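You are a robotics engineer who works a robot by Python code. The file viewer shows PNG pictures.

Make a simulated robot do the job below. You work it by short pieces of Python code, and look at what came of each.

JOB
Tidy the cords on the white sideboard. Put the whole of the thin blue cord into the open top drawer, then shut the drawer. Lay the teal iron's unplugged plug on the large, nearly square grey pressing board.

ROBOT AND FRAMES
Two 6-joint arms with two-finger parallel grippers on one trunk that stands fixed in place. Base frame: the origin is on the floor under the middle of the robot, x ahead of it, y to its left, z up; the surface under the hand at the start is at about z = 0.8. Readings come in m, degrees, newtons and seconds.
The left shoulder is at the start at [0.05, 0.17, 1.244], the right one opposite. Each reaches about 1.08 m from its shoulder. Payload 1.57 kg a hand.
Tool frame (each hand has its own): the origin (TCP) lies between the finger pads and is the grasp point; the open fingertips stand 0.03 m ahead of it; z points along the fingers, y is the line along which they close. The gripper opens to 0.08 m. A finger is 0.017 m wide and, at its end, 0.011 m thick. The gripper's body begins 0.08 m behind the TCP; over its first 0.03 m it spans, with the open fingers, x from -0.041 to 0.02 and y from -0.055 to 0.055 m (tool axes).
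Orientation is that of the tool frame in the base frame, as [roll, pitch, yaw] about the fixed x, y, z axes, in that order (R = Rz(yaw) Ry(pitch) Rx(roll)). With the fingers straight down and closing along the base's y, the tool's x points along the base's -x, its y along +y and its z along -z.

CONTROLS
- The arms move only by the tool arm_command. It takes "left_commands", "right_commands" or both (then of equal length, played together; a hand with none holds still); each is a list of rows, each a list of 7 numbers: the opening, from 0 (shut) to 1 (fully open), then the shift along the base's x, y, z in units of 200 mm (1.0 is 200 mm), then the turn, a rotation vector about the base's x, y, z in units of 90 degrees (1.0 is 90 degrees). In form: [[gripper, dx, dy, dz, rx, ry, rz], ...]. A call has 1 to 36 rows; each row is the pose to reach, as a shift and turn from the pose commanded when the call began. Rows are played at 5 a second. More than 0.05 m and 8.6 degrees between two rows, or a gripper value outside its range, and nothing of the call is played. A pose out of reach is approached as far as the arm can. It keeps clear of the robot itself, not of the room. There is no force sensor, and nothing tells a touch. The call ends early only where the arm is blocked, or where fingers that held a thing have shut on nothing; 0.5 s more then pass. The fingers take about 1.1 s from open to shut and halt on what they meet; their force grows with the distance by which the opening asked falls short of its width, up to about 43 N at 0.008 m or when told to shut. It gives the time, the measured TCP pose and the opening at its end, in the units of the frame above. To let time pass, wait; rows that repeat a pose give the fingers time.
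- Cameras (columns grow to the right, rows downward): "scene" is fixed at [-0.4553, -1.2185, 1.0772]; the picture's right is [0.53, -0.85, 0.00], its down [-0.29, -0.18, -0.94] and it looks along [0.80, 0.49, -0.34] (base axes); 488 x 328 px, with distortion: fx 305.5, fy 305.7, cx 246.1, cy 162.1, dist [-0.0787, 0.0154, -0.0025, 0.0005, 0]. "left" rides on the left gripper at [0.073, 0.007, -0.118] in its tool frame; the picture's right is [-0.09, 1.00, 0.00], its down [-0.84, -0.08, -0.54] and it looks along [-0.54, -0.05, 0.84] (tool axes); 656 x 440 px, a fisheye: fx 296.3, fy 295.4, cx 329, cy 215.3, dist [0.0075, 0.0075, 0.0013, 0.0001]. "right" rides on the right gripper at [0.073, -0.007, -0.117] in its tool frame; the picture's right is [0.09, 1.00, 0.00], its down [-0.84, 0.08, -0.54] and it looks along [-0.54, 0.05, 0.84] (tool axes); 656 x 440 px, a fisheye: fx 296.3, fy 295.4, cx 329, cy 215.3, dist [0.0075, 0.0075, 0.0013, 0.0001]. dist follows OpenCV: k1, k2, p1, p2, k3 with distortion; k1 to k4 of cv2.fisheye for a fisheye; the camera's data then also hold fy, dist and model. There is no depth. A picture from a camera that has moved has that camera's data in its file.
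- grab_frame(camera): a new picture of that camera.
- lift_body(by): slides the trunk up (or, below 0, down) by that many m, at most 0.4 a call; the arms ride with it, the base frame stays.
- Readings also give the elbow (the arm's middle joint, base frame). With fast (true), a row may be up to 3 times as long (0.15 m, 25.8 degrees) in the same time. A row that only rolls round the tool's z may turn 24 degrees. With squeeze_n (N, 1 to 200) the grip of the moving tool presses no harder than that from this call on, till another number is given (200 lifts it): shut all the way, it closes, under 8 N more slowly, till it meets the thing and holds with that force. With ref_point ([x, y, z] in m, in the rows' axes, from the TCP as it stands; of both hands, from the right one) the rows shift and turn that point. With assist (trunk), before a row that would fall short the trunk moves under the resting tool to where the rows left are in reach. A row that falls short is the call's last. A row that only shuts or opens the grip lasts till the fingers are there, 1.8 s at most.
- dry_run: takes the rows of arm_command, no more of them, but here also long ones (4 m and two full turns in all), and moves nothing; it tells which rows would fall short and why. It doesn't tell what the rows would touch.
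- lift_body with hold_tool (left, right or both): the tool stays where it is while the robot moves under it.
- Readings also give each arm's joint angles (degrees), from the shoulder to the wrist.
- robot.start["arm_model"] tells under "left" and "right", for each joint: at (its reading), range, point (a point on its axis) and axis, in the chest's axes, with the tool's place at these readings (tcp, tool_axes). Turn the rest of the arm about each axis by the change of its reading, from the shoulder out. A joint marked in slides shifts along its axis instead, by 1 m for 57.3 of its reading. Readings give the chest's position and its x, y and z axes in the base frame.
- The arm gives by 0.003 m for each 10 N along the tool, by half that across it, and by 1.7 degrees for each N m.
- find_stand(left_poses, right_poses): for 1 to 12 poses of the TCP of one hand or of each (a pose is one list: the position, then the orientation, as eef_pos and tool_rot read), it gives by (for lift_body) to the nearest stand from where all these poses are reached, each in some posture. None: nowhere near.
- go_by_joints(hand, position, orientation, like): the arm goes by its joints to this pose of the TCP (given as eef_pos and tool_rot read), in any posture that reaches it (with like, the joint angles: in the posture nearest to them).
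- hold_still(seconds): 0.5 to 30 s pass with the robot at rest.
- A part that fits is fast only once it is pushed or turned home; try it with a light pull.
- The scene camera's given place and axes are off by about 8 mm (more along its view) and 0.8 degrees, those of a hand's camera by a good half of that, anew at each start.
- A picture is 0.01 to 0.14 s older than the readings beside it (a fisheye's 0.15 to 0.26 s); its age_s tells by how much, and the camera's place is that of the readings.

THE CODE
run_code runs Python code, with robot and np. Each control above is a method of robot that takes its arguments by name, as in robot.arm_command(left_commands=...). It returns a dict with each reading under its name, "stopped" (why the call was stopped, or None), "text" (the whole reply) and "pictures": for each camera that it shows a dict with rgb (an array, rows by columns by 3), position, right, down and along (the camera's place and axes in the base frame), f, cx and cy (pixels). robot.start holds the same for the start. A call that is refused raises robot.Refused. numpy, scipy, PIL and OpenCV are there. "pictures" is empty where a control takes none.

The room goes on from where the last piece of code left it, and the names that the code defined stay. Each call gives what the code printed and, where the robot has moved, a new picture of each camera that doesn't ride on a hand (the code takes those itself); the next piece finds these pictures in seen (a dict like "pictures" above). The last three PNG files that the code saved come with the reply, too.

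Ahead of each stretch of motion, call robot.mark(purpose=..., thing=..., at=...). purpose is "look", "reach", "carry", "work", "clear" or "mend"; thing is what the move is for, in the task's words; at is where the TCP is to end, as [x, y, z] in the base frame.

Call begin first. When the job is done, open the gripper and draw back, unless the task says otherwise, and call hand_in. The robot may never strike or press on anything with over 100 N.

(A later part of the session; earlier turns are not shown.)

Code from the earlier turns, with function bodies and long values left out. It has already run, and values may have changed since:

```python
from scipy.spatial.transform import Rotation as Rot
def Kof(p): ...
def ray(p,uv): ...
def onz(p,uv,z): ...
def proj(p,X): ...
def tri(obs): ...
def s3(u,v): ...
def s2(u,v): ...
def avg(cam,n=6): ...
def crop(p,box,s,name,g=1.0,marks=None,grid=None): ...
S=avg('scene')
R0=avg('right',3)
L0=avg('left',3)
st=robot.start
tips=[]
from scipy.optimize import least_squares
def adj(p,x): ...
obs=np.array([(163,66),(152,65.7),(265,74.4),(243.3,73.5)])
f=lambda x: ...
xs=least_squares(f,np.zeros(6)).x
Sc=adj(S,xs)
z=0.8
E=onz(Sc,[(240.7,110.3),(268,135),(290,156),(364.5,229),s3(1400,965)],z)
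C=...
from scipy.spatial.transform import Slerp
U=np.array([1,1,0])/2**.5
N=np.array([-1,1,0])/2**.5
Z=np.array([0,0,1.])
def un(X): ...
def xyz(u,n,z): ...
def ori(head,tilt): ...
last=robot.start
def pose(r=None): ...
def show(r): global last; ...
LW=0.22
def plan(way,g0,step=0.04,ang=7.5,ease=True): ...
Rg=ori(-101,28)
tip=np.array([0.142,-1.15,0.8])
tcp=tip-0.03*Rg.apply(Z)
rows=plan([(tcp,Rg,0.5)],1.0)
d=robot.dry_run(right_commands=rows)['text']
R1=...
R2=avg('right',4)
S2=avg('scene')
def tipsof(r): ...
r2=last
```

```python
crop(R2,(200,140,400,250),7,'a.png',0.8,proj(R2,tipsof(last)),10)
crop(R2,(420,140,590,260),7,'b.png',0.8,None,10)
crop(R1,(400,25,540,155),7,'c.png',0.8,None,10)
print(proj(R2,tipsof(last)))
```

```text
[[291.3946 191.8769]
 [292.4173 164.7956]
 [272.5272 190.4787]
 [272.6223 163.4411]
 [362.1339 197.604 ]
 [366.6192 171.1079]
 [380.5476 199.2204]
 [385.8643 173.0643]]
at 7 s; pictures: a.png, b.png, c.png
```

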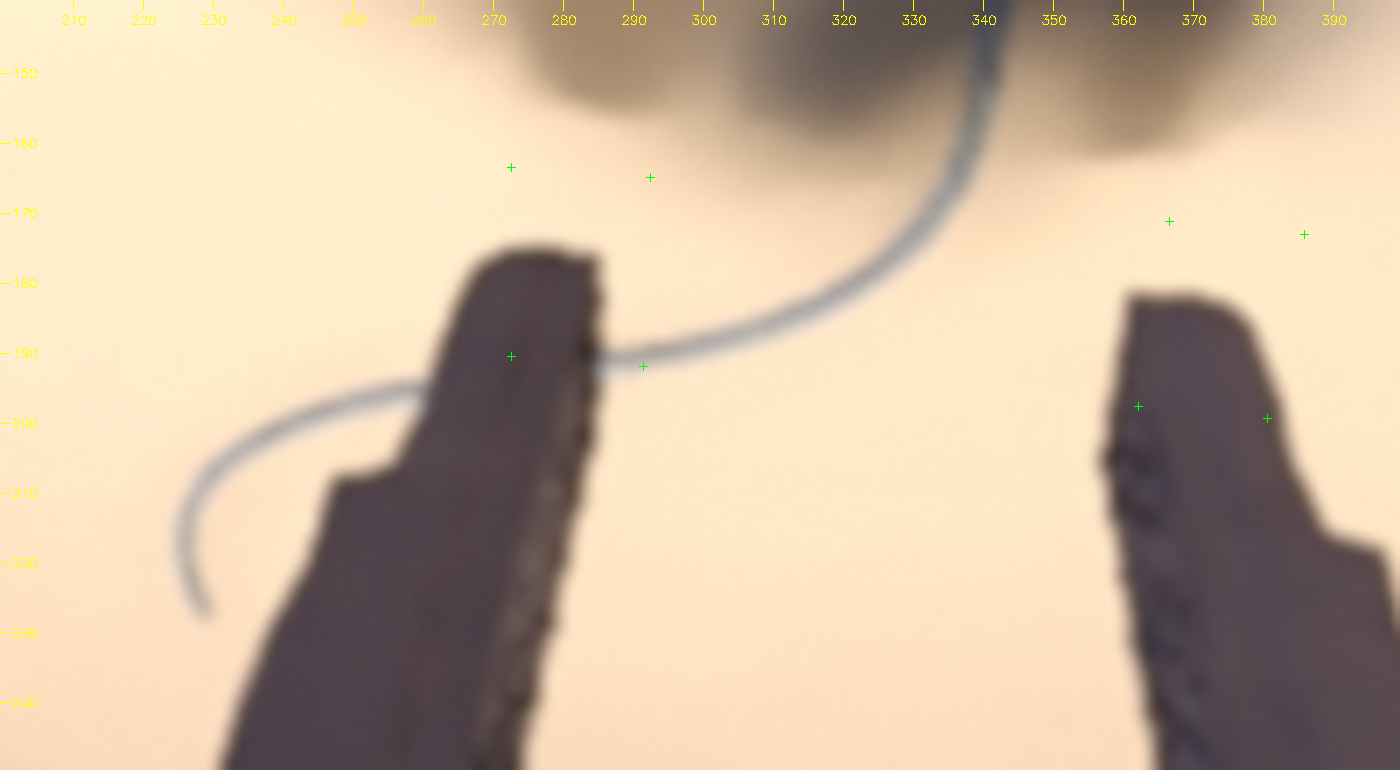

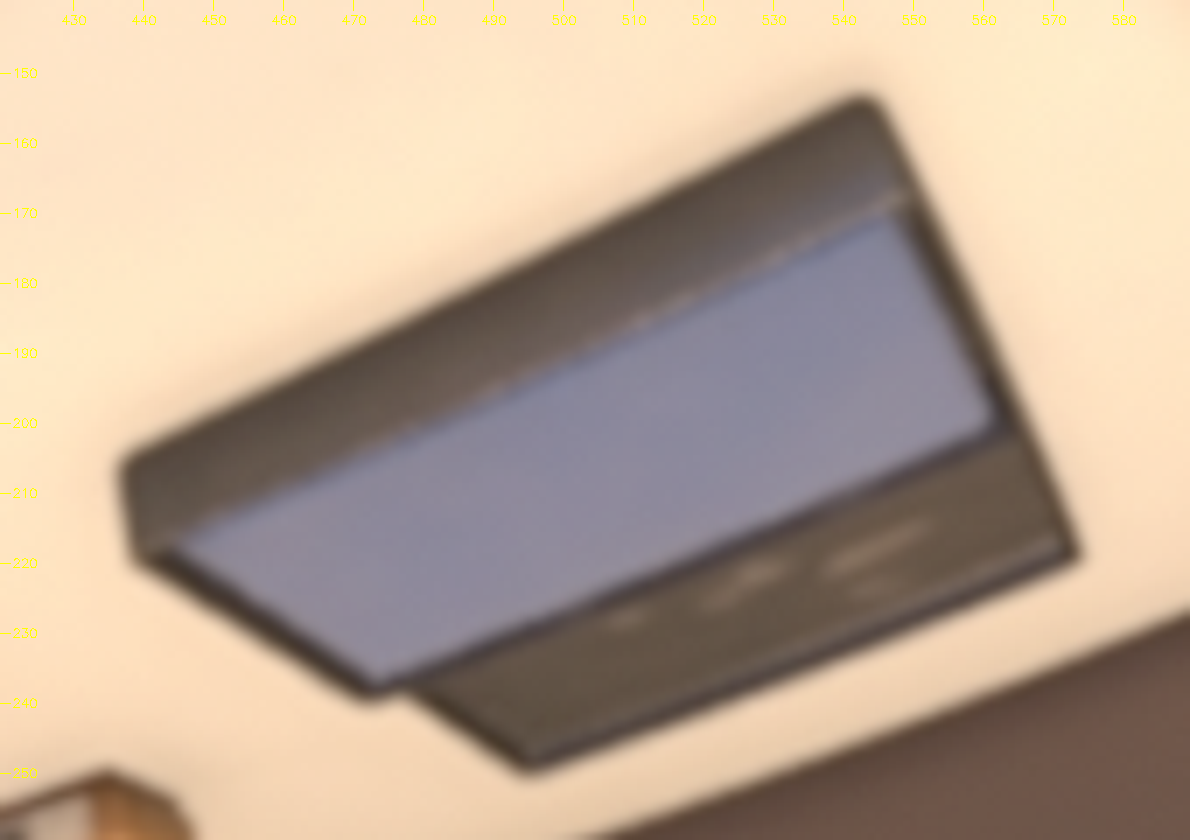

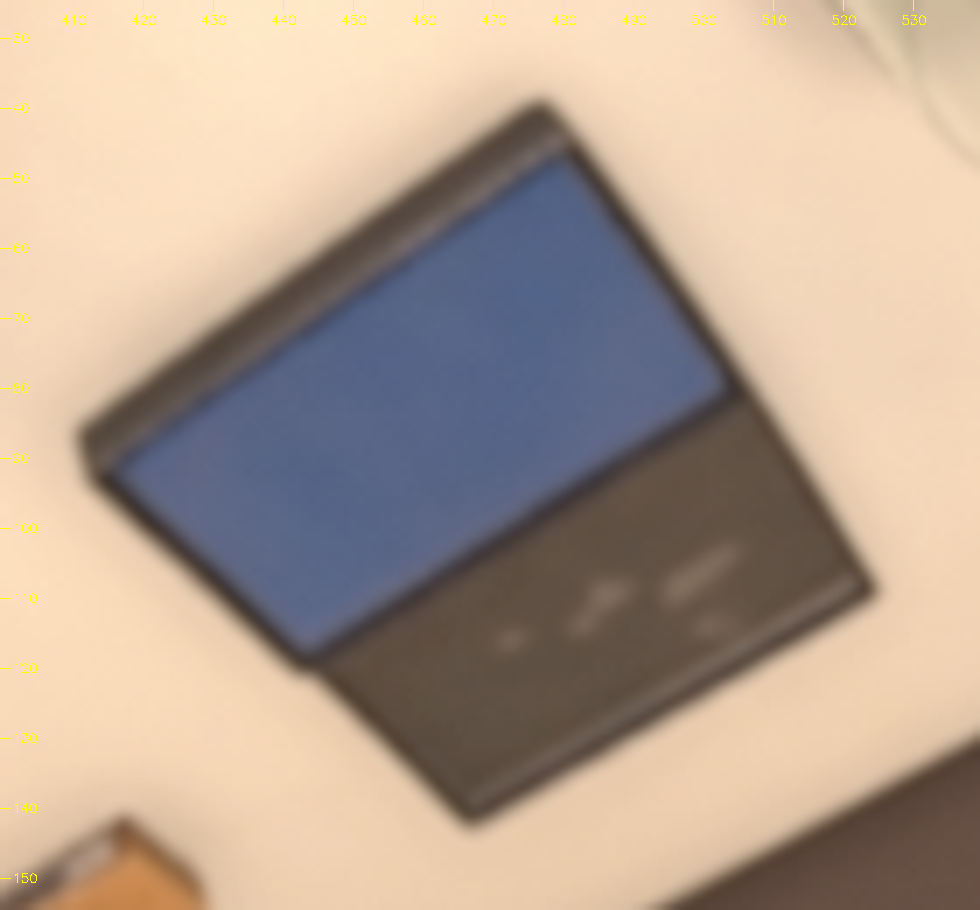

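```python
from scipy.interpolate import splprep,splev
from scipy.ndimage import map_coordinates,gaussian_filter
def trace(p,pts,n=40,w=5):
    a=p['rgb'].astype(float); g=gaussian_filter(np.log(a[...,2]+5)-np.log(a[...,0]+5)*1.5,0.6)
    pts=np.array(pts,float)
    for it in range(2):
        tck,_=splprep(pts.T,s=0 if it==0 else n*0.1,k=min(3,len(pts)-1)); t=np.linspace(0,1,n)
        c=np.array(splev(t,tck)).T; d=np.array(splev(t,tck,der=1)).T; d/=np.linalg.norm(d,axis=1,keepdims=True); nn=d[:,::-1]*[1,-1]
        o=np.linspace(-w,w,41); out=[]
        for ci,ni in zip(c,nn):
            q=ci+o[:,None]*ni; v=map_coordinates(g,[q[:,1],q[:,0]],order=1,mode='nearest'); v=v-np.linspace(v[0],v[-1],41); v=np.maximum(v-0.4*v.max(),0)
            out.append(ci+ni*(v@o)/max(v.sum(),1e-9))
        pts=np.array(out)
    return pts
cS=trace(S,[(353,164),(357.5,168),(359.3,173),(357,178.5),(354.4,184),(358,190),(366,194),(385,199.5),(400,205),(408.5,211.5),(411,220),(413,229),(421,238.5),(434,246),(448.5,251.7)],70,3)
c1=trace(R1,[(345.5,3),(343,25),(340,47),(331,61),(315,70),(295,74.5),(275,81),(262,93),(257,106),(257,113)],30,5)
c2a=trace(R2,[(605,36),(570,49),(520,54.5),(480,52),(440,49),(405,54),(375,66),(355,86),(346,110),(342,135),(338,160),(328,176),(310,186),(292,190)],50,8)
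c2b=trace(R2,[(254,196.5),(240,200.7),(230,207),(225.7,217),(228,225)],8,5)
def adjh(p,x):
    B=np.stack([p['right'],p['down'],p['along']],1)
    return adj(p,np.r_[B@x[:3],B@x[3:6]])
def cdist(Pn,poly):
    a=poly[:-1,:2];d=np.diff(poly[:,:2],axis=0);out=[]
    for q in Pn[:,:2]:
        t=np.clip(((q-a)*d).sum(1)/(d*d).sum(1),0,1);e=q-(a+t[:,None]*d);i=np.argmin((e*e).sum(1));out.append((d[i,0]*e[i,1]-d[i,1]*e[i,0])/np.linalg.norm(d[i]))
    return np.array(out)
pts=[ # (observations, height above table or None)
 ([('S',(449.3,251.9)),('R1',(257.2,115)),('R2',(229.3,227.8))],0.0015),
 ([('S',(398.3,173.5)),('R1',(477,38)),('R2',(543.5,152))],0.0),
 ([('S',(432,192.8)),('R1',(410,86.3)),('R2',(435.8,205.7))],0.0),
 ([('S',(402,168.6)),('R1',(480,46)),('R2',(546.5,170))],None),
 ([('S',(433.5,186.2)),('R1',(415.7,91.5)),('R2',(444,217.5))],None),
 ([('S',(455.5,183.5)),('R1',(443.3,118)),('R2',(473,237.3))],None),
 ([('S',(422.8,167)),('R1',(503.5,80)),('R2',(561.5,200))],None),
 ([('R1',(466.6,143.2)),('R2',(495,250.7))],None),
 ([('R1',(525.2,109.2)),('R2',(574.5,219.3))],None),
 ([('R1',s2(330,356)),('R2',s2(274,520))],0.0),
 ([('S',(260.7,124.6)),('R0',s2(596,222))],None),
 ([('S',s3(1160,433)),('R0',s2(55,220))],None)]
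raw={'S':S,'R0':R0,'R1':R1,'R2':R2}
def cams(x): return {k:(adj(v,x[:6]) if k=='S' else adjh(v,x[6:12])) for k,v in raw.items()}
def tl(r,v): p,R=pose(r); return p+R.apply(v)
def res(x,verbose=False):
    c=cams(x);zt=x[12];L=0.03+x[13];hw=0.0085+x[14];X=x[15:].reshape(-1,3);r=[x[:3]/0.01,x[3:6]/0.007,x[6:9]/0.006,x[9:12]/0.004,[x[13]/0.0007,x[14]/0.0007]]
    r.append(((proj(c['S'],np.array(tips)-[0,0,x[13]])-obs)/0.5).ravel())
    r.append(((proj(c['S'],[tl(r2,[0,-0.0315,L]),tl(r2,[0,0.0205,L])])-[(377.3,185.8),(387.2,177.8)])/0.5).ravel())
    r.append(((proj(c['R2'],[tl(r2,[hw,-0.0205,L]),tl(r2,[hw,0.0205,L]),tl(r2,[-hw,0.0205,L])])-[(285.2,175.7),(360.6,181.4),(356.3,205.5)])/1).ravel())
    r.append(((proj(c['R0'],[tl(st,[hw,-0.04,L]),tl(st,[hw,0.04,L])])-[s2(504,349),s2(789,368)])/1.5).ravel())
    for (ob,h),Xi in zip(pts,X):
        r.append(np.concatenate([(proj(c[k],Xi)[0]-uv)/0.7 for k,uv in ob]))
        if h is not None: r.append([(Xi[2]-zt-h)/0.0007])
    poly=onz(c['S'],cS,zt+0.0015)
    r.append(cdist(onz(c['R1'],c1,zt+0.0015),poly)/0.003); r.append(cdist(onz(c['R2'],np.r_[c2a,c2b],zt+0.0015),poly)/0.003)
    if verbose:
        for q in r: print(np.round(q,1))
    return np.concatenate(r)
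x0=np.r_[xs,np.zeros(6),0.8,0,0,np.concatenate([tri([(raw[k] if k!='S' else Sc,uv) for k,uv in ob])[0] for ob,h in pts])]
sol=least_squares(res,x0,x_scale=0.01);xb=sol.x;res(xb,True)
cov=np.linalg.inv(sol.jac.T@sol.jac);print(xb[:15],np.sqrt(np.diag(cov))[:15]);print(xb[15:].reshape(-1,3))
c=cams(xb);zt=xb[12];Sc=c['S']
C=onz(Sc,cS,zt+0.0015);tck,_=splprep(C[:,:2].T,s=70*0.0005**2);Cs=np.array(splev(np.linspace(0,1,400),tck)).T
sl=np.r_[0,np.cumsum(np.linalg.norm(np.diff(Cs,axis=0),axis=1))];i=np.searchsorted(sl,sl[-1]/2);print('len',sl[-1],'mid',Cs[i],np.degrees(np.arctan2(*(Cs[i+8]-Cs[i-8])[::-1])))
print(onz(c['R2'],c2a[30:45],zt+0.0015)); print('tip',tl(r2,[0,0,0.03]),tl(r2,[0.0085,0,0.03]))
```

```text
[0.1 1.6 1.3]
[1.4 0.5 0.7]
[2.2 0.9 1.1]
[ 0.6 -0.7 -0.8]
[-0.1 -0.4]
[ 0.2 -0.1  0.2  0.1 -0.3 -0.2 -0.1 -0.2]
[-0.6  0.3 -0.  -0.5]
[ 2.  -0.3 -0.6 -0.4 -0.2  0.4]
[ 0.6  0.1 -1.1  0.8]
[ 0.2 -0.3  0.5  0.1 -0.5 -0.2]
[-0.1]
[ 0.1  0.7  0.9 -0.6 -0.6  0.2]
[0.3]
[-0.1  0.6  0.6  0.1 -0.4 -0.1]
[0.4]
[-1.1  0.5  0.4  0.4 -0.2  0.1]
[-0.8  0.4  0.9  0.4 -0.6  0. ]
[ 0.4 -0.4  0.2 -0.5 -0.3  0. ]
[ 0.2 -0.   0.6 -0.5 -0.5  0.2]
[ 0.7 -0.2 -0.6  0.1]
[ 0.8 -0.4 -0.7  0.2]
[-0.2 -0.6  0.1  0.9]
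[-0.3]
[-1.1  0.2 -0.3  0.2]
[-0.9  1.1 -0.7  0.4]
[ 0.  -0.1 -0.1  0.1  0.2  0.  -0.1  0.   0.   0.1 -0.   0.1  0.   0.1
  0.1  0.  -0.   0.   0.   0.   0.   0.   0.   0.1  0.   0.   0.1  0.1
  0.  -0. ]
[ 0.3  0.3  0.2  0.2  0.2  0.2  0.2  0.3  0.2  0.4  0.4  0.3  0.4  0.3
  0.2  0.2  0.2  0.2  0.1  0.2  0.1  0.1  0.2  0.1  0.1  0.1  0.1  0.1
  0.1  0.  -0.  -0.   0.1  0.1  0.2  0.2  0.1  0.   0.3  0.2  0.   0.
  0.1  0.  -0.  -0.  -0.1 -0.1 -0.1 -0.2 -0.2 -0.2 -0.1 -0.1 -0.1  0.1
  0.1  0.2]
[ 0.001   0.016   0.0135  0.01    0.0033  0.005   0.0129  0.0052  0.0069
  0.0023 -0.0028 -0.0034  0.7993 -0.0001 -0.0003] [0.0021 0.004  0.0019 0.0029 0.0014 0.0034 0.0024 0.0031 0.0023 0.0006
 0.0007 0.0011 0.0008 0.0007 0.0003]
[[ 0.0193 -1.2741  0.8007]
 [ 0.304  -1.1651  0.7995]
 [ 0.2287 -1.2409  0.7995]
 [ 0.3032 -1.1694  0.8137]
 [ 0.2341 -1.2401  0.8126]
 [ 0.2767 -1.2829  0.813 ]
 [ 0.3472 -1.2137  0.8125]
 [ 0.3276 -1.3396  0.8063]
 [ 0.4025 -1.2632  0.8066]
 [-0.2234 -1.3977  0.7991]
 [ 0.5214 -0.657   0.8099]
 [ 0.5011 -1.103   0.8092]]
len 0.4071505101005396 mid [ 0.1503 -1.1446] -97.69876180786851
[[ 0.1673 -1.1011  0.8008]
 [ 0.1641 -1.1046  0.8008]
 [ 0.1614 -1.1086  0.8008]
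 [ 0.1588 -1.1131  0.8008]
 [ 0.1567 -1.1182  0.8008]
 [ 0.1548 -1.1239  0.8008]
 [ 0.1533 -1.13    0.8008]
 [ 0.1518 -1.1366  0.8008]
 [ 0.151  -1.1438  0.8008]
 [ 0.1496 -1.1512  0.8008]
 [ 0.1482 -1.1589  0.8008]
 [ 0.147  -1.167   0.8008]
 [ 0.1449 -1.175   0.8008]
 [ 0.1418 -1.1829  0.8008]
 [ 0.1373 -1.1901  0.8008]]
tip [ 0.1391 -1.1521  0.8424] [ 0.1405 -1.1447  0.8384]
at 7 s; pictures: none, as the robot has not moved
```

```python
xh=xb[6:12]; xsn=xb[:6]
def hand(n=3): return adjh(avg('right',n),xh)
def scene(n=5): return adj(avg('scene',n),xsn)
p,R=pose()
robot.mark(purpose='reach',thing='thin blue cord',at=[0.152,-1.138,0.83])
show(robot.arm_command(right_commands=[[0.42,0.025,0,0,0,0,0],[0.33,0.051,0,0,0,0,0]]))
low=tl(last,[0.0082,0,0.03]);print(low)
show(robot.lift_body(by=float(0.7993-(low[2]+0.8385)/2)))
print(tl(last,[0.0082,0,0.03]))
R3=hand();S3=scene()
crop(R3,(230,110,430,260),6,'a.png',0.8,None,10)
crop(S3,(330,140,470,265),7,'b.png',0.8,None,10)
```

```text
{'t': 8.6, 'stopped': None, 'right_eef_pos': [0.1515, -1.1354, 0.8681], 'right_tool_rot': [-179.9, 28.0, 79.3], 'right_grip_width': 0.026, 'right_joint angles': [82.0, 0.0, 13.5, 13.5, -9.8, -63.5, 21.2], 'chest position': [0.0009, -0.0018, 1.0639]}
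["right joints allow a turn about the tool's z of: [150.0, -190.0]"]
[ 0.1502 -1.1421  0.8378]
{'t': 9.9, 'stopped': 'the arm was blocked; the commanded pose is now the measured one', 'right_eef_pos': [0.1512, -1.1358, 0.8301], 'right_tool_rot': [180.0, 28.0, 79.2], 'right_grip_width': 0.026, 'right_joint angles': [82.0, 0.0, 13.5, 13.5, -9.9, -63.4, 21.2], 'chest position': [-0.0003, -0.0015, 1.0258]}
['stopped: the arm was blocked; the commanded pose is now the measured one']
[ 0.1499 -1.1425  0.7998]
at 10 s; pictures: scene, a.png, b.png
```

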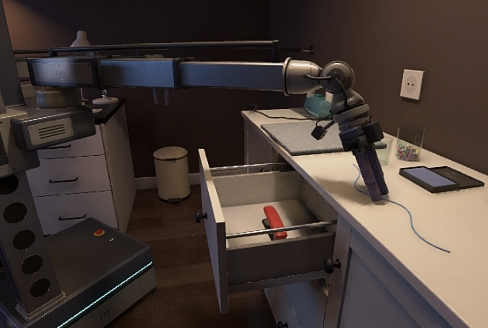

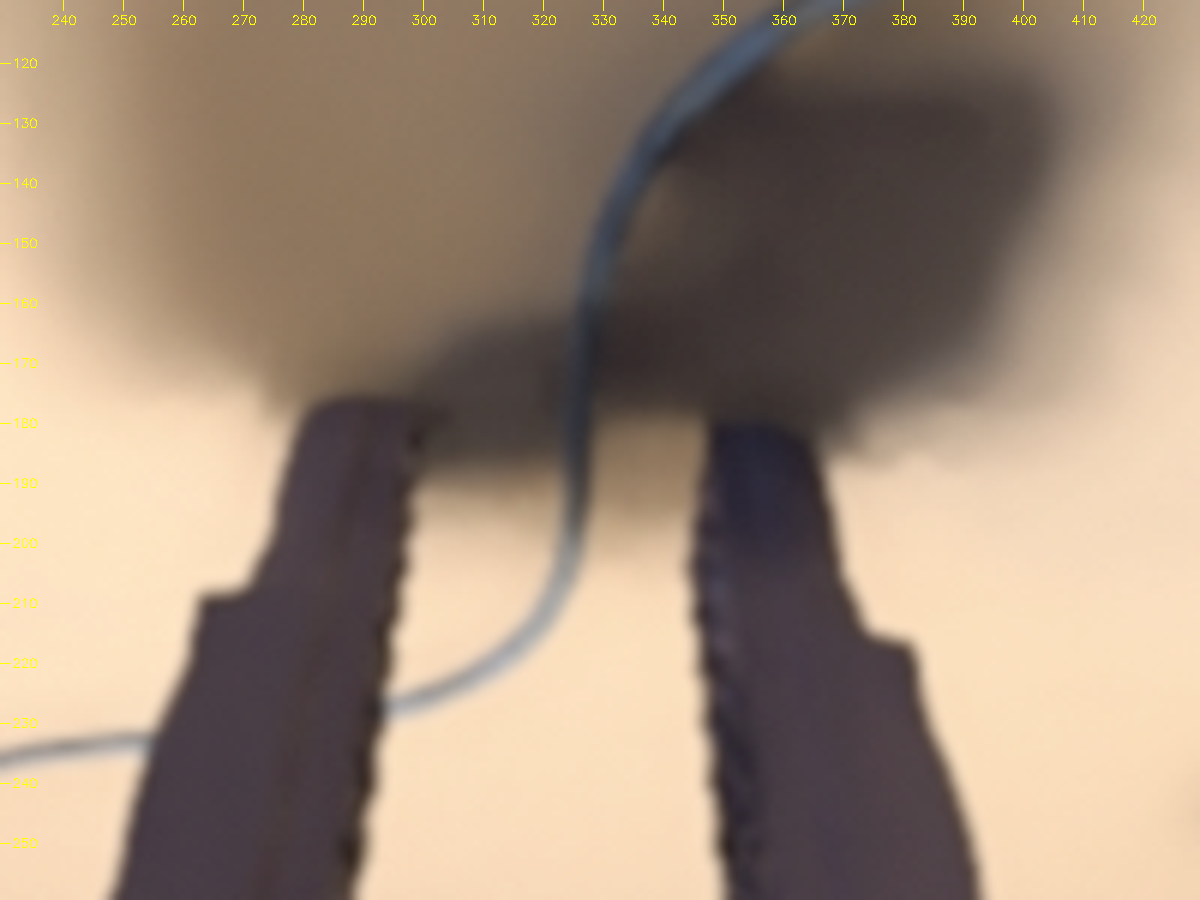

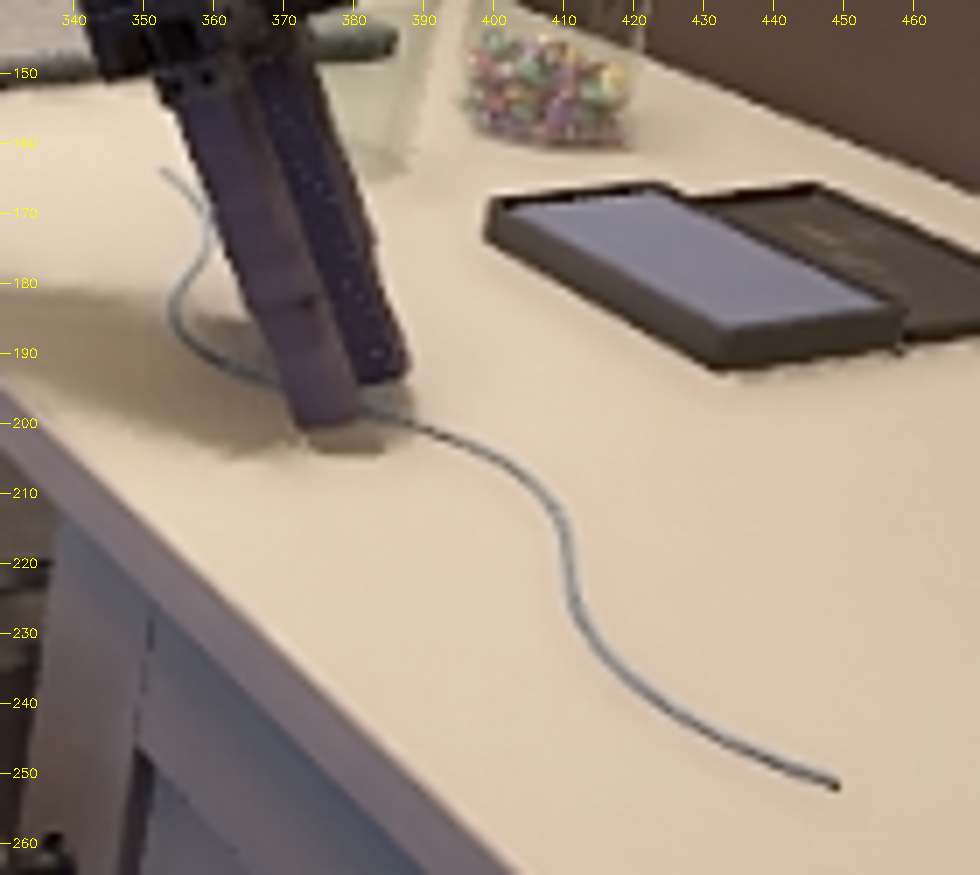

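```python
show(robot.arm_command(right_commands=[[0,0,0,0,0,0,0]],squeeze_n=20))
R4=hand();S4=scene()
crop(R4,(230,110,430,260),6,'a.png',0.7,None,10)
Sc=adj(S,xsn)
print('edge',un(onz(Sc,[(240.7,110.3),(268,135),(290,156),(364.5,229),s3(1400,965)],0.7995)))
for z in(0.77,0.78): print('drawer front top',un(onz(Sc,[(197.6,148.6),(203.6,148.4),(215.8,222.5),(224.3,221.7)],z)))
def onplane(p,uv,nrm,off):
    d=ray(p,uv); t=(off-p['position']@nrm)/(d@nrm); return p['position']+d*t[:,None]
print('near side',un(onplane(Sc,[(226,236.5),(336,221),(226,249),(334,234),(227,285),(320,271),(220.5,313),(228,312)],U,-0.68)))
print('far side',un(onplane(Sc,[(210,169),(289,163.3),(212,177),(295,170.5),(221,206.5),(300,198.5),(271.5,150)],U,-0.265)))
print('stapler',un(onz(Sc,[(262,222),(272,240)],0.62)),un(onz(Sc,[(268,207),(280,234)],0.67)))
print('knob',un(onplane(Sc,[(194.5,216),(206,216)],U,-0.465)))
```

```text
{'t': 11.7, 'stopped': None, 'right_eef_pos': [0.1512, -1.1362, 0.8301], 'right_tool_rot': [-179.9, 28.0, 79.2], 'right_grip_width': 0.0001, 'right_joint angles': [82.0, 0.0, 13.5, 13.5, -9.8, -63.5, 21.1], 'chest position': [-0.0003, -0.0014, 1.026]}
["right joints allow a turn about the tool's z of: [150.0, -190.0]"]
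edge [[ 0.2471 -0.8298  0.7995]
 [-0.2041 -0.8331  0.7995]
 [-0.4248 -0.8316  0.7995]
 [-0.7978 -0.8267  0.7995]
 [-0.9952 -0.8333  0.7995]]
drawer front top [[-0.2043 -0.592   0.77  ]
 [-0.2071 -0.6116  0.77  ]
 [-0.6707 -0.5936  0.77  ]
 [-0.6715 -0.6099  0.77  ]]
drawer front top [[-0.2354 -0.5905  0.78  ]
 [-0.238  -0.6094  0.78  ]
 [-0.6868 -0.592   0.78  ]
 [-0.6876 -0.6078  0.78  ]]
near side [[-0.68   -0.6108  0.7418]
 [-0.68   -0.8427  0.7425]
 [-0.68   -0.6098  0.7127]
 [-0.68   -0.8416  0.7106]
 [-0.68   -0.6085  0.6213]
 [-0.68   -0.8181  0.6164]
 [-0.68   -0.5914  0.5452]
 [-0.68   -0.608   0.5444]]
far side [[-0.265  -0.6239  0.7182]
 [-0.265  -0.8904  0.7133]
 [-0.265  -0.6289  0.6899]
 [-0.265  -0.9134  0.6848]
 [-0.265  -0.6538  0.5785]
 [-0.265  -0.9383  0.5741]
 [-0.265  -0.8277  0.7656]]
stapler [[-0.4561 -0.7449  0.62  ]
 [-0.5457 -0.747   0.62  ]] [[-0.463  -0.7596  0.67  ]
 [-0.595  -0.7505  0.67  ]]
knob [[-0.465  -0.5587  0.6699]
 [-0.465  -0.5887  0.6659]]
at 12 s; pictures: scene, a.png
```

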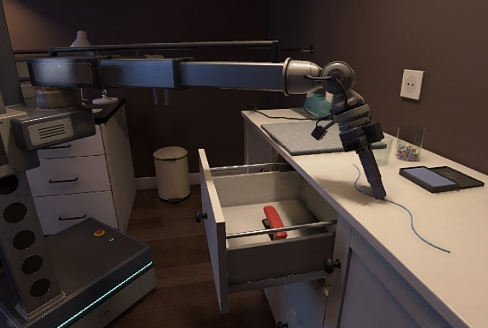

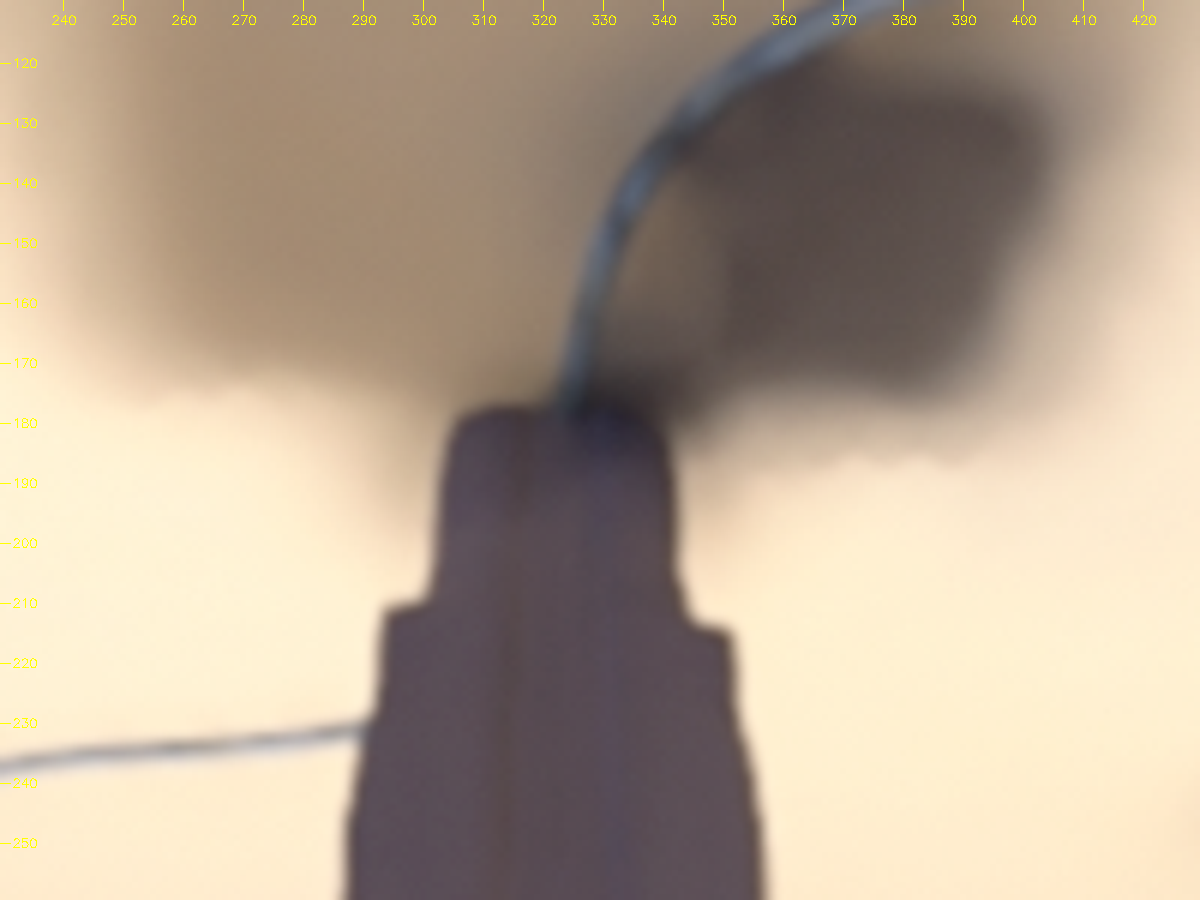

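```python
robot.mark(purpose='carry',thing='thin blue cord',at=[float(v) for v in xyz(-0.44,-0.69,0.68)])
show(robot.lift_body(by=0.21))
R5=hand();S5=scene()
crop(R5,(0,0,656,440),2,'a.png',0.8,None,20)
crop(S5,(290,40,488,240),5,'b.png',0.7,None,10)
```

```text
{'t': 14.7, 'stopped': None, 'right_eef_pos': [0.1517, -1.1365, 1.0407], 'right_tool_rot': [-180.0, 28.2, 79.2], 'right_grip_width': 0.0001, 'right_joint angles': [82.0, 0.0, 13.5, 13.5, -9.9, -63.4, 21.2], 'chest position': [0.001, -0.0018, 1.2355]}
at 15 s; pictures: scene, a.png, b.png
```

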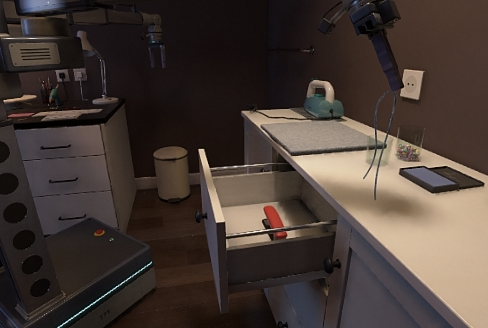

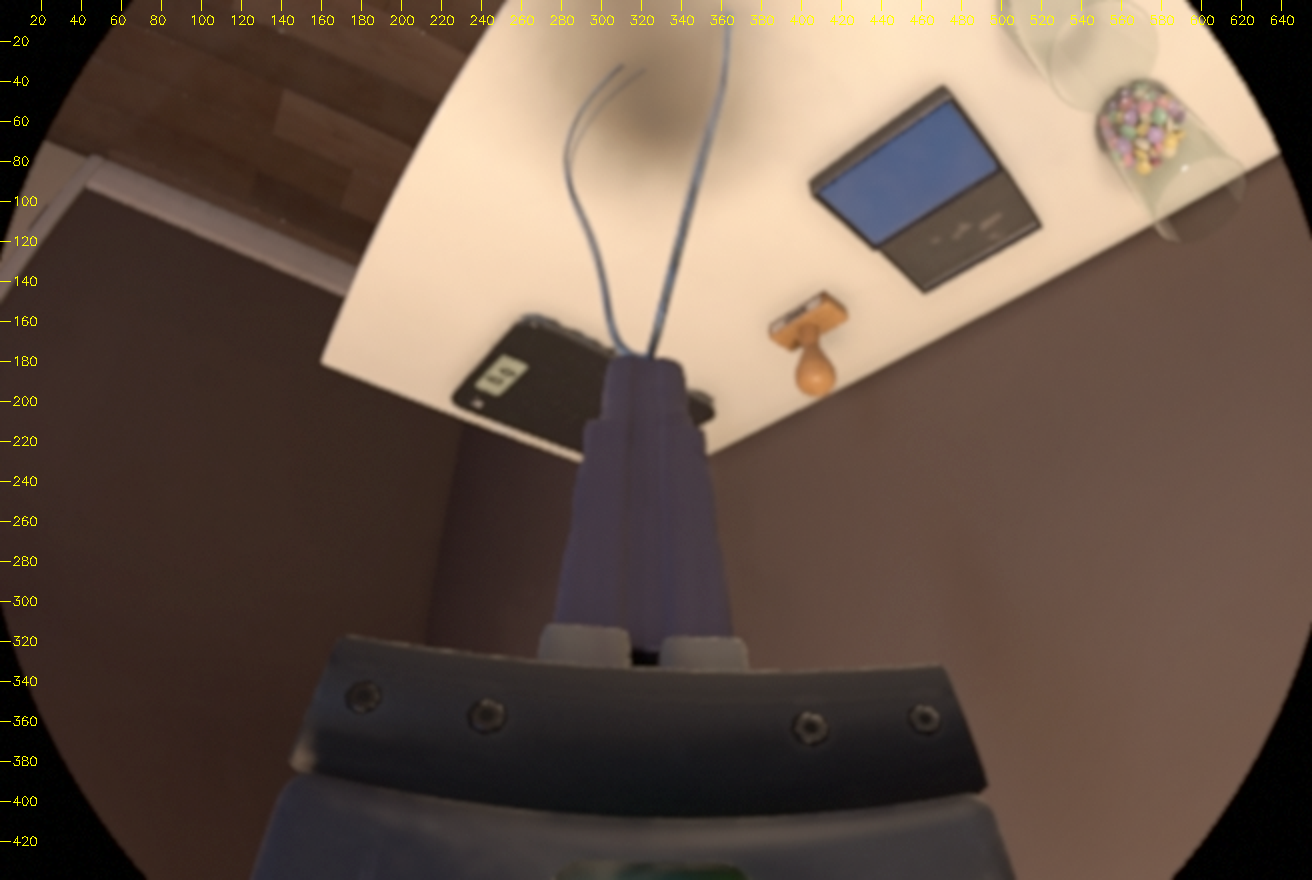

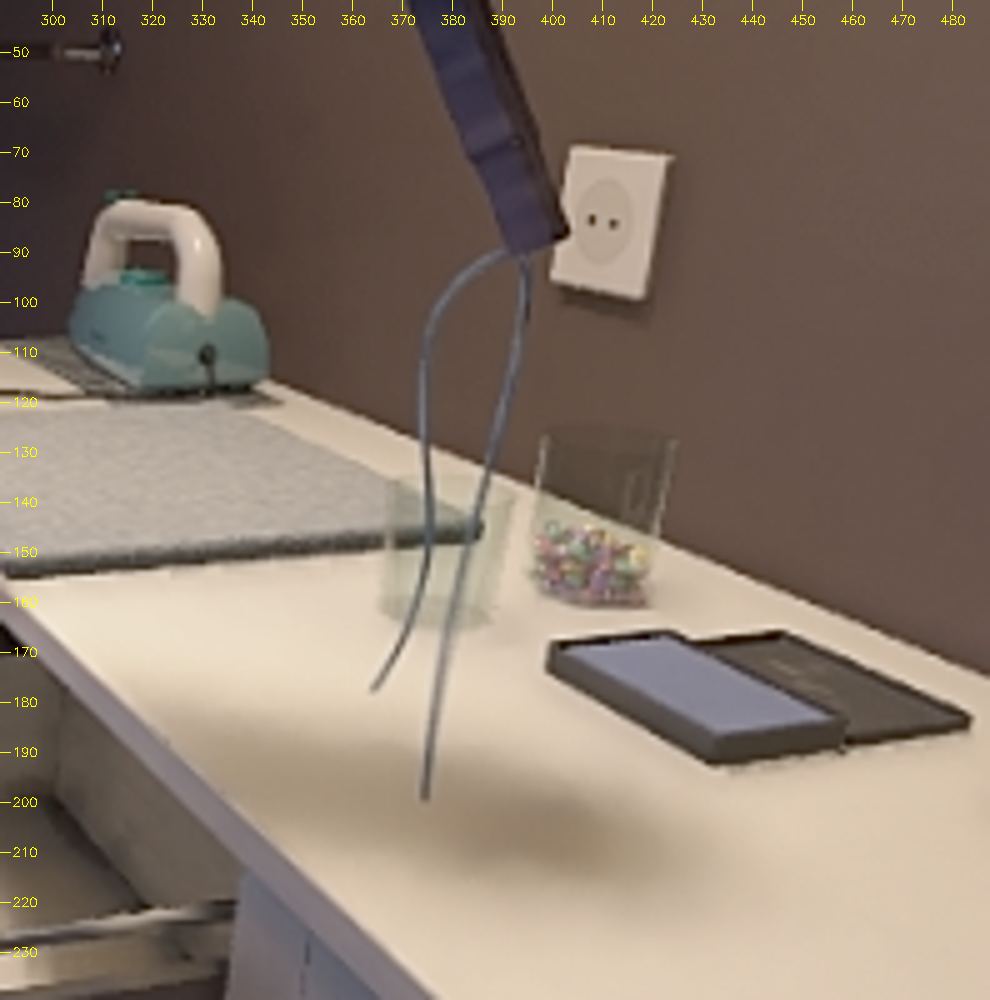

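```python
rows=plan([(xyz(-0.59,-0.815,0),ori(-114,22),0),(xyz(-0.47,-0.695,0),ori(-135,0),0)],0,step=0.025,ang=5)
d=robot.dry_run(right_commands=rows)['text'];print(len(rows),d)
if 'fall short:' not in d:
    show(robot.arm_command(right_commands=rows))
    R6=hand();S6=scene()
    crop(R6,(0,0,656,440),2,'a.png',0.8,None,20)
    crop(S6,(180,60,380,270),5,'b.png',0.7,None,10)
```

```text
15 every row is in reach
{'t': 21.9, 'stopped': None, 'right_eef_pos': [0.1589, -0.8241, 1.0149], 'right_tool_rot': [179.9, 0.3, 45.1], 'right_grip_width': 0.0001, 'right_joint angles': [80.5, 0.0, 7.5, 7.5, -0.1, -89.8, 54.5], 'chest position': [0.0008, -0.0013, 1.2354]}
["right joints allow a turn about the tool's z of: [110.0, -220.0]"]
at 22 s; pictures: scene, a.png, b.png
```

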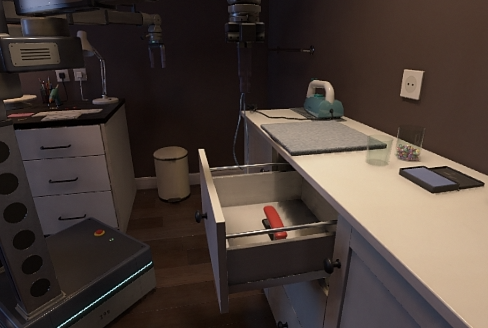

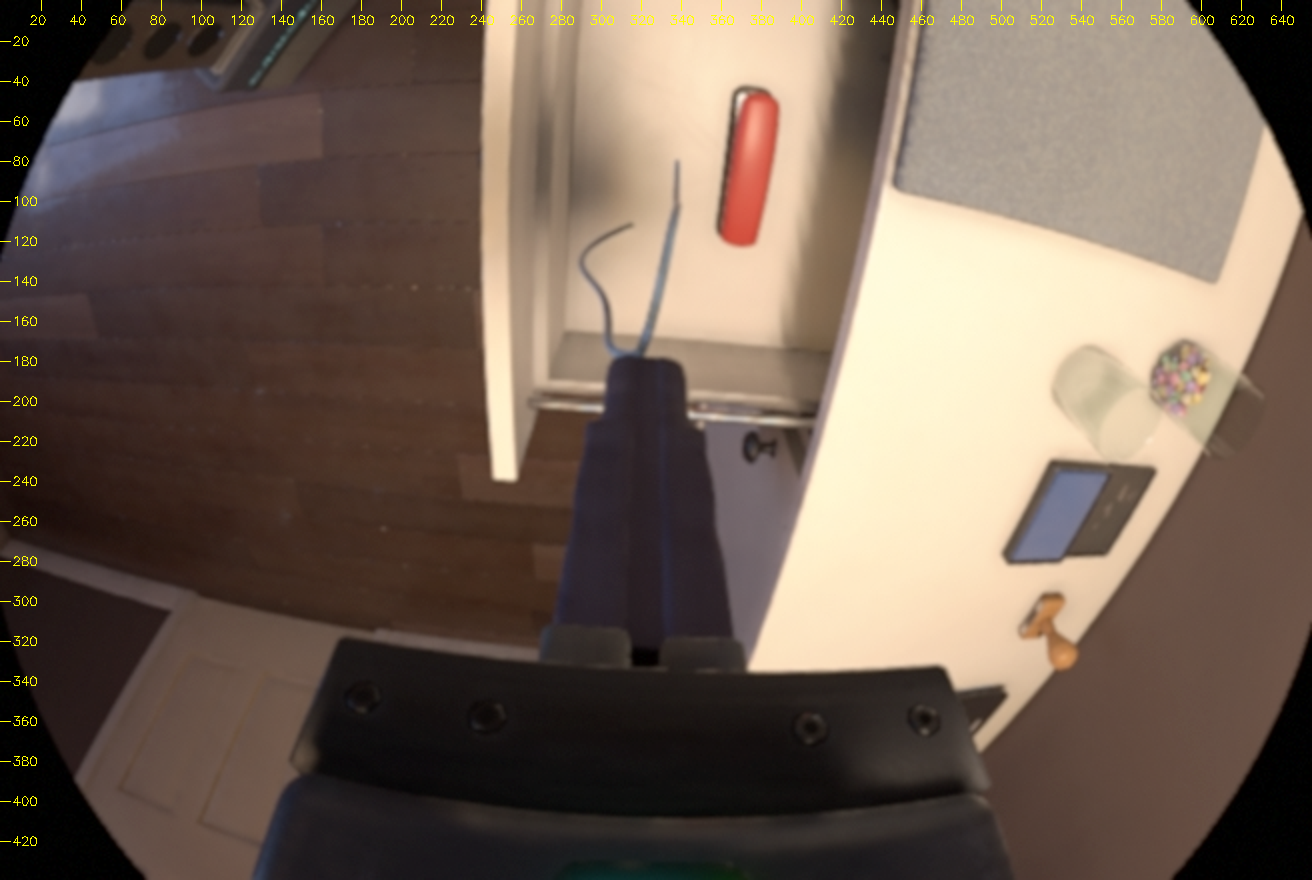

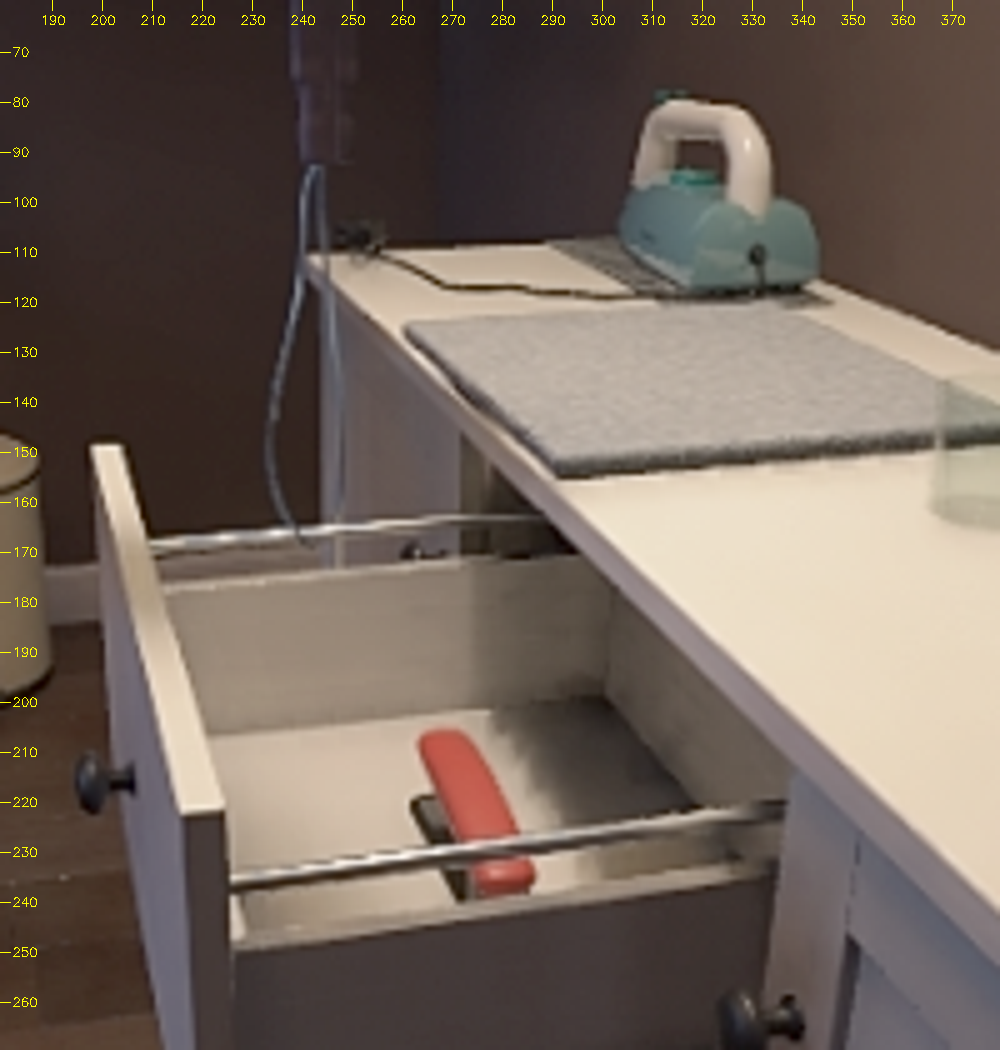

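```python
def T(*o): X,e=tri(list(o)); return un(X)[0],round(e[0],4)
print('front corner out',T((S6,(215.8,222.5)),(R6,s2(493,479))))
print('front corner in',T((S6,(224.3,221.7)),(R6,s2(517,481))))
print('rail at front',T((S6,(226,236.3)),(R6,s2(535,402))))
print('stapler base tip',T((S6,(265,219)),(R6,s2(748,88))))
print('stapler top tip',T((S6,(268,205.5)),(R6,s2(762,92))))
print('door knob',T((S6,(328,268)),(R6,s2(750,447))))
print('board corner',T((S6,(290.5,152.5)),(R6,s2(896,186))))
print('cord end',T((S6,(242,169)),(R6,s2(633,224))))
for z in(0.58,0.6,0.62):
    print(z,un(onz(R6,[s2(566,331),s2(830,352)],z)),un(onz(S6,[(221,206.5),(300,198.5)],z)))
print('left arm',last['left_eef_pos'])
crop(S2,(0,0,260,240),5,'a.png',0.55,None,10)
print('desk',onz(Sc,[s3(305,362),s3(372,295),s3(40,374)],0.7475))
print('desk floor corner',onz(L0,[s2(950,207),s2(745,0)],0.0),onz(L0,[s2(1222,380),s2(1010,0)],0.7475))
```

```text
front corner out (array([-0.6749, -0.5907,  0.7732]), 0.0025)
front corner in (array([-0.6754, -0.6084,  0.7726]), 0.001)
rail at front (array([-0.6377, -0.6146,  0.7135]), 0.0019)
stapler base tip (array([-0.375 , -0.7747,  0.5773]), 0.0024)
stapler top tip (array([-0.3785, -0.781 ,  0.6261]), 0.004)
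door knob (array([-0.7102, -0.8163,  0.6486]), 0.0028)
board corner (array([-0.4224, -0.8318,  0.8081]), 0.0018)
cord end (array([-0.4677, -0.6857,  0.7917]), 0.0015)
0.58 [[-0.6292 -0.6211  0.58  ]
 [-0.6272 -0.8968  0.58  ]] [[-0.2676 -0.6534  0.58  ]
 [-0.2756 -0.9337  0.58  ]]
0.6 [[-0.6207 -0.6236  0.6   ]
 [-0.6187 -0.8893  0.6   ]] [[-0.3037 -0.6491  0.6   ]
 [-0.3114 -0.9182  0.6   ]]
0.62 [[-0.6121 -0.6261  0.62  ]
 [-0.6102 -0.8819  0.62  ]] [[-0.3398 -0.6448  0.62  ]
 [-0.3472 -0.9027  0.62  ]]
left arm [0.7922, 0.1688, 1.0149]
desk [[0.4253 0.2197 0.7475]
 [0.9612 0.759  0.7475]
 [0.1407 0.5655 0.7475]]
desk floor corner [[0.9564 0.7553 0.    ]
 [0.5505 0.3461 0.    ]] [[0.9599 0.7515 0.7475]
 [0.6471 0.4215 0.7475]]
at 22 s; pictures: a.png
```

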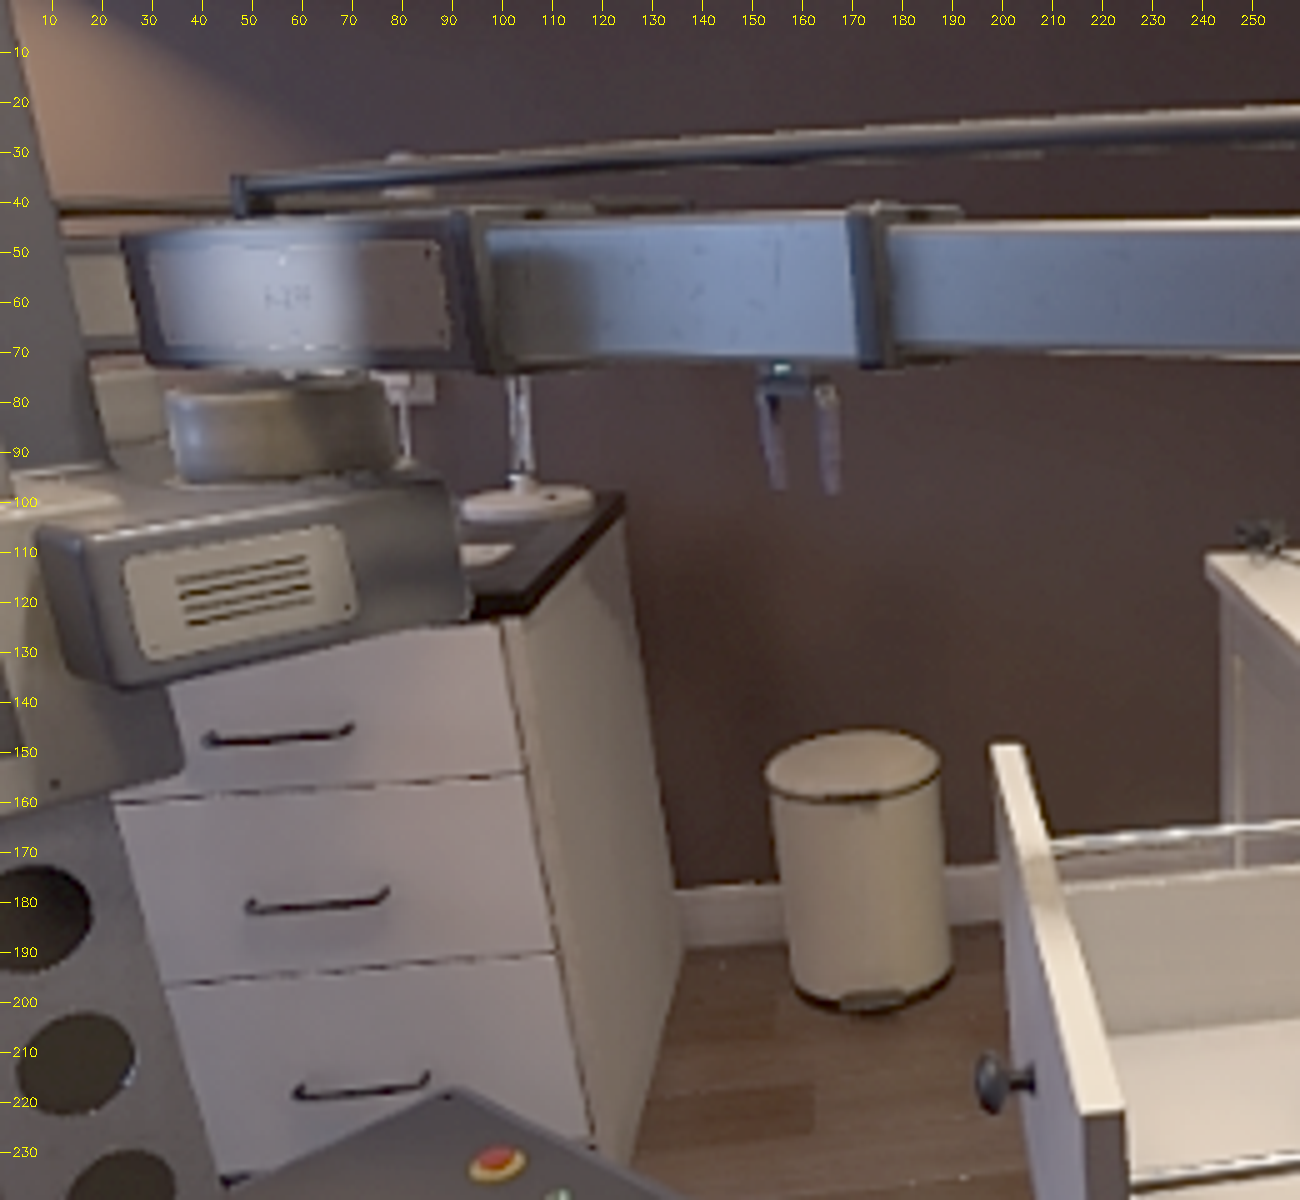

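```python
robot.mark(purpose='carry',thing='thin blue cord',at=[0.159,-0.824,0.665])
show(robot.lift_body(by=-0.35))
R7=hand();S7=scene()
crop(R7,(0,0,656,440),2,'a.png',0.8,None,20)
crop(S7,(180,100,380,290),5,'b.png',0.7,None,10)
```

```text
{'t': 26.6, 'stopped': None, 'right_eef_pos': [0.16, -0.8229, 0.6649], 'right_tool_rot': [180.0, 0.2, 45.2], 'right_grip_width': 0.0001, 'right_joint angles': [80.5, 0.0, 7.5, 7.5, -0.1, -89.8, 54.4], 'chest position': [-0.0, -0.001, 0.8847]}
at 27 s; pictures: scene, a.png, b.png
```

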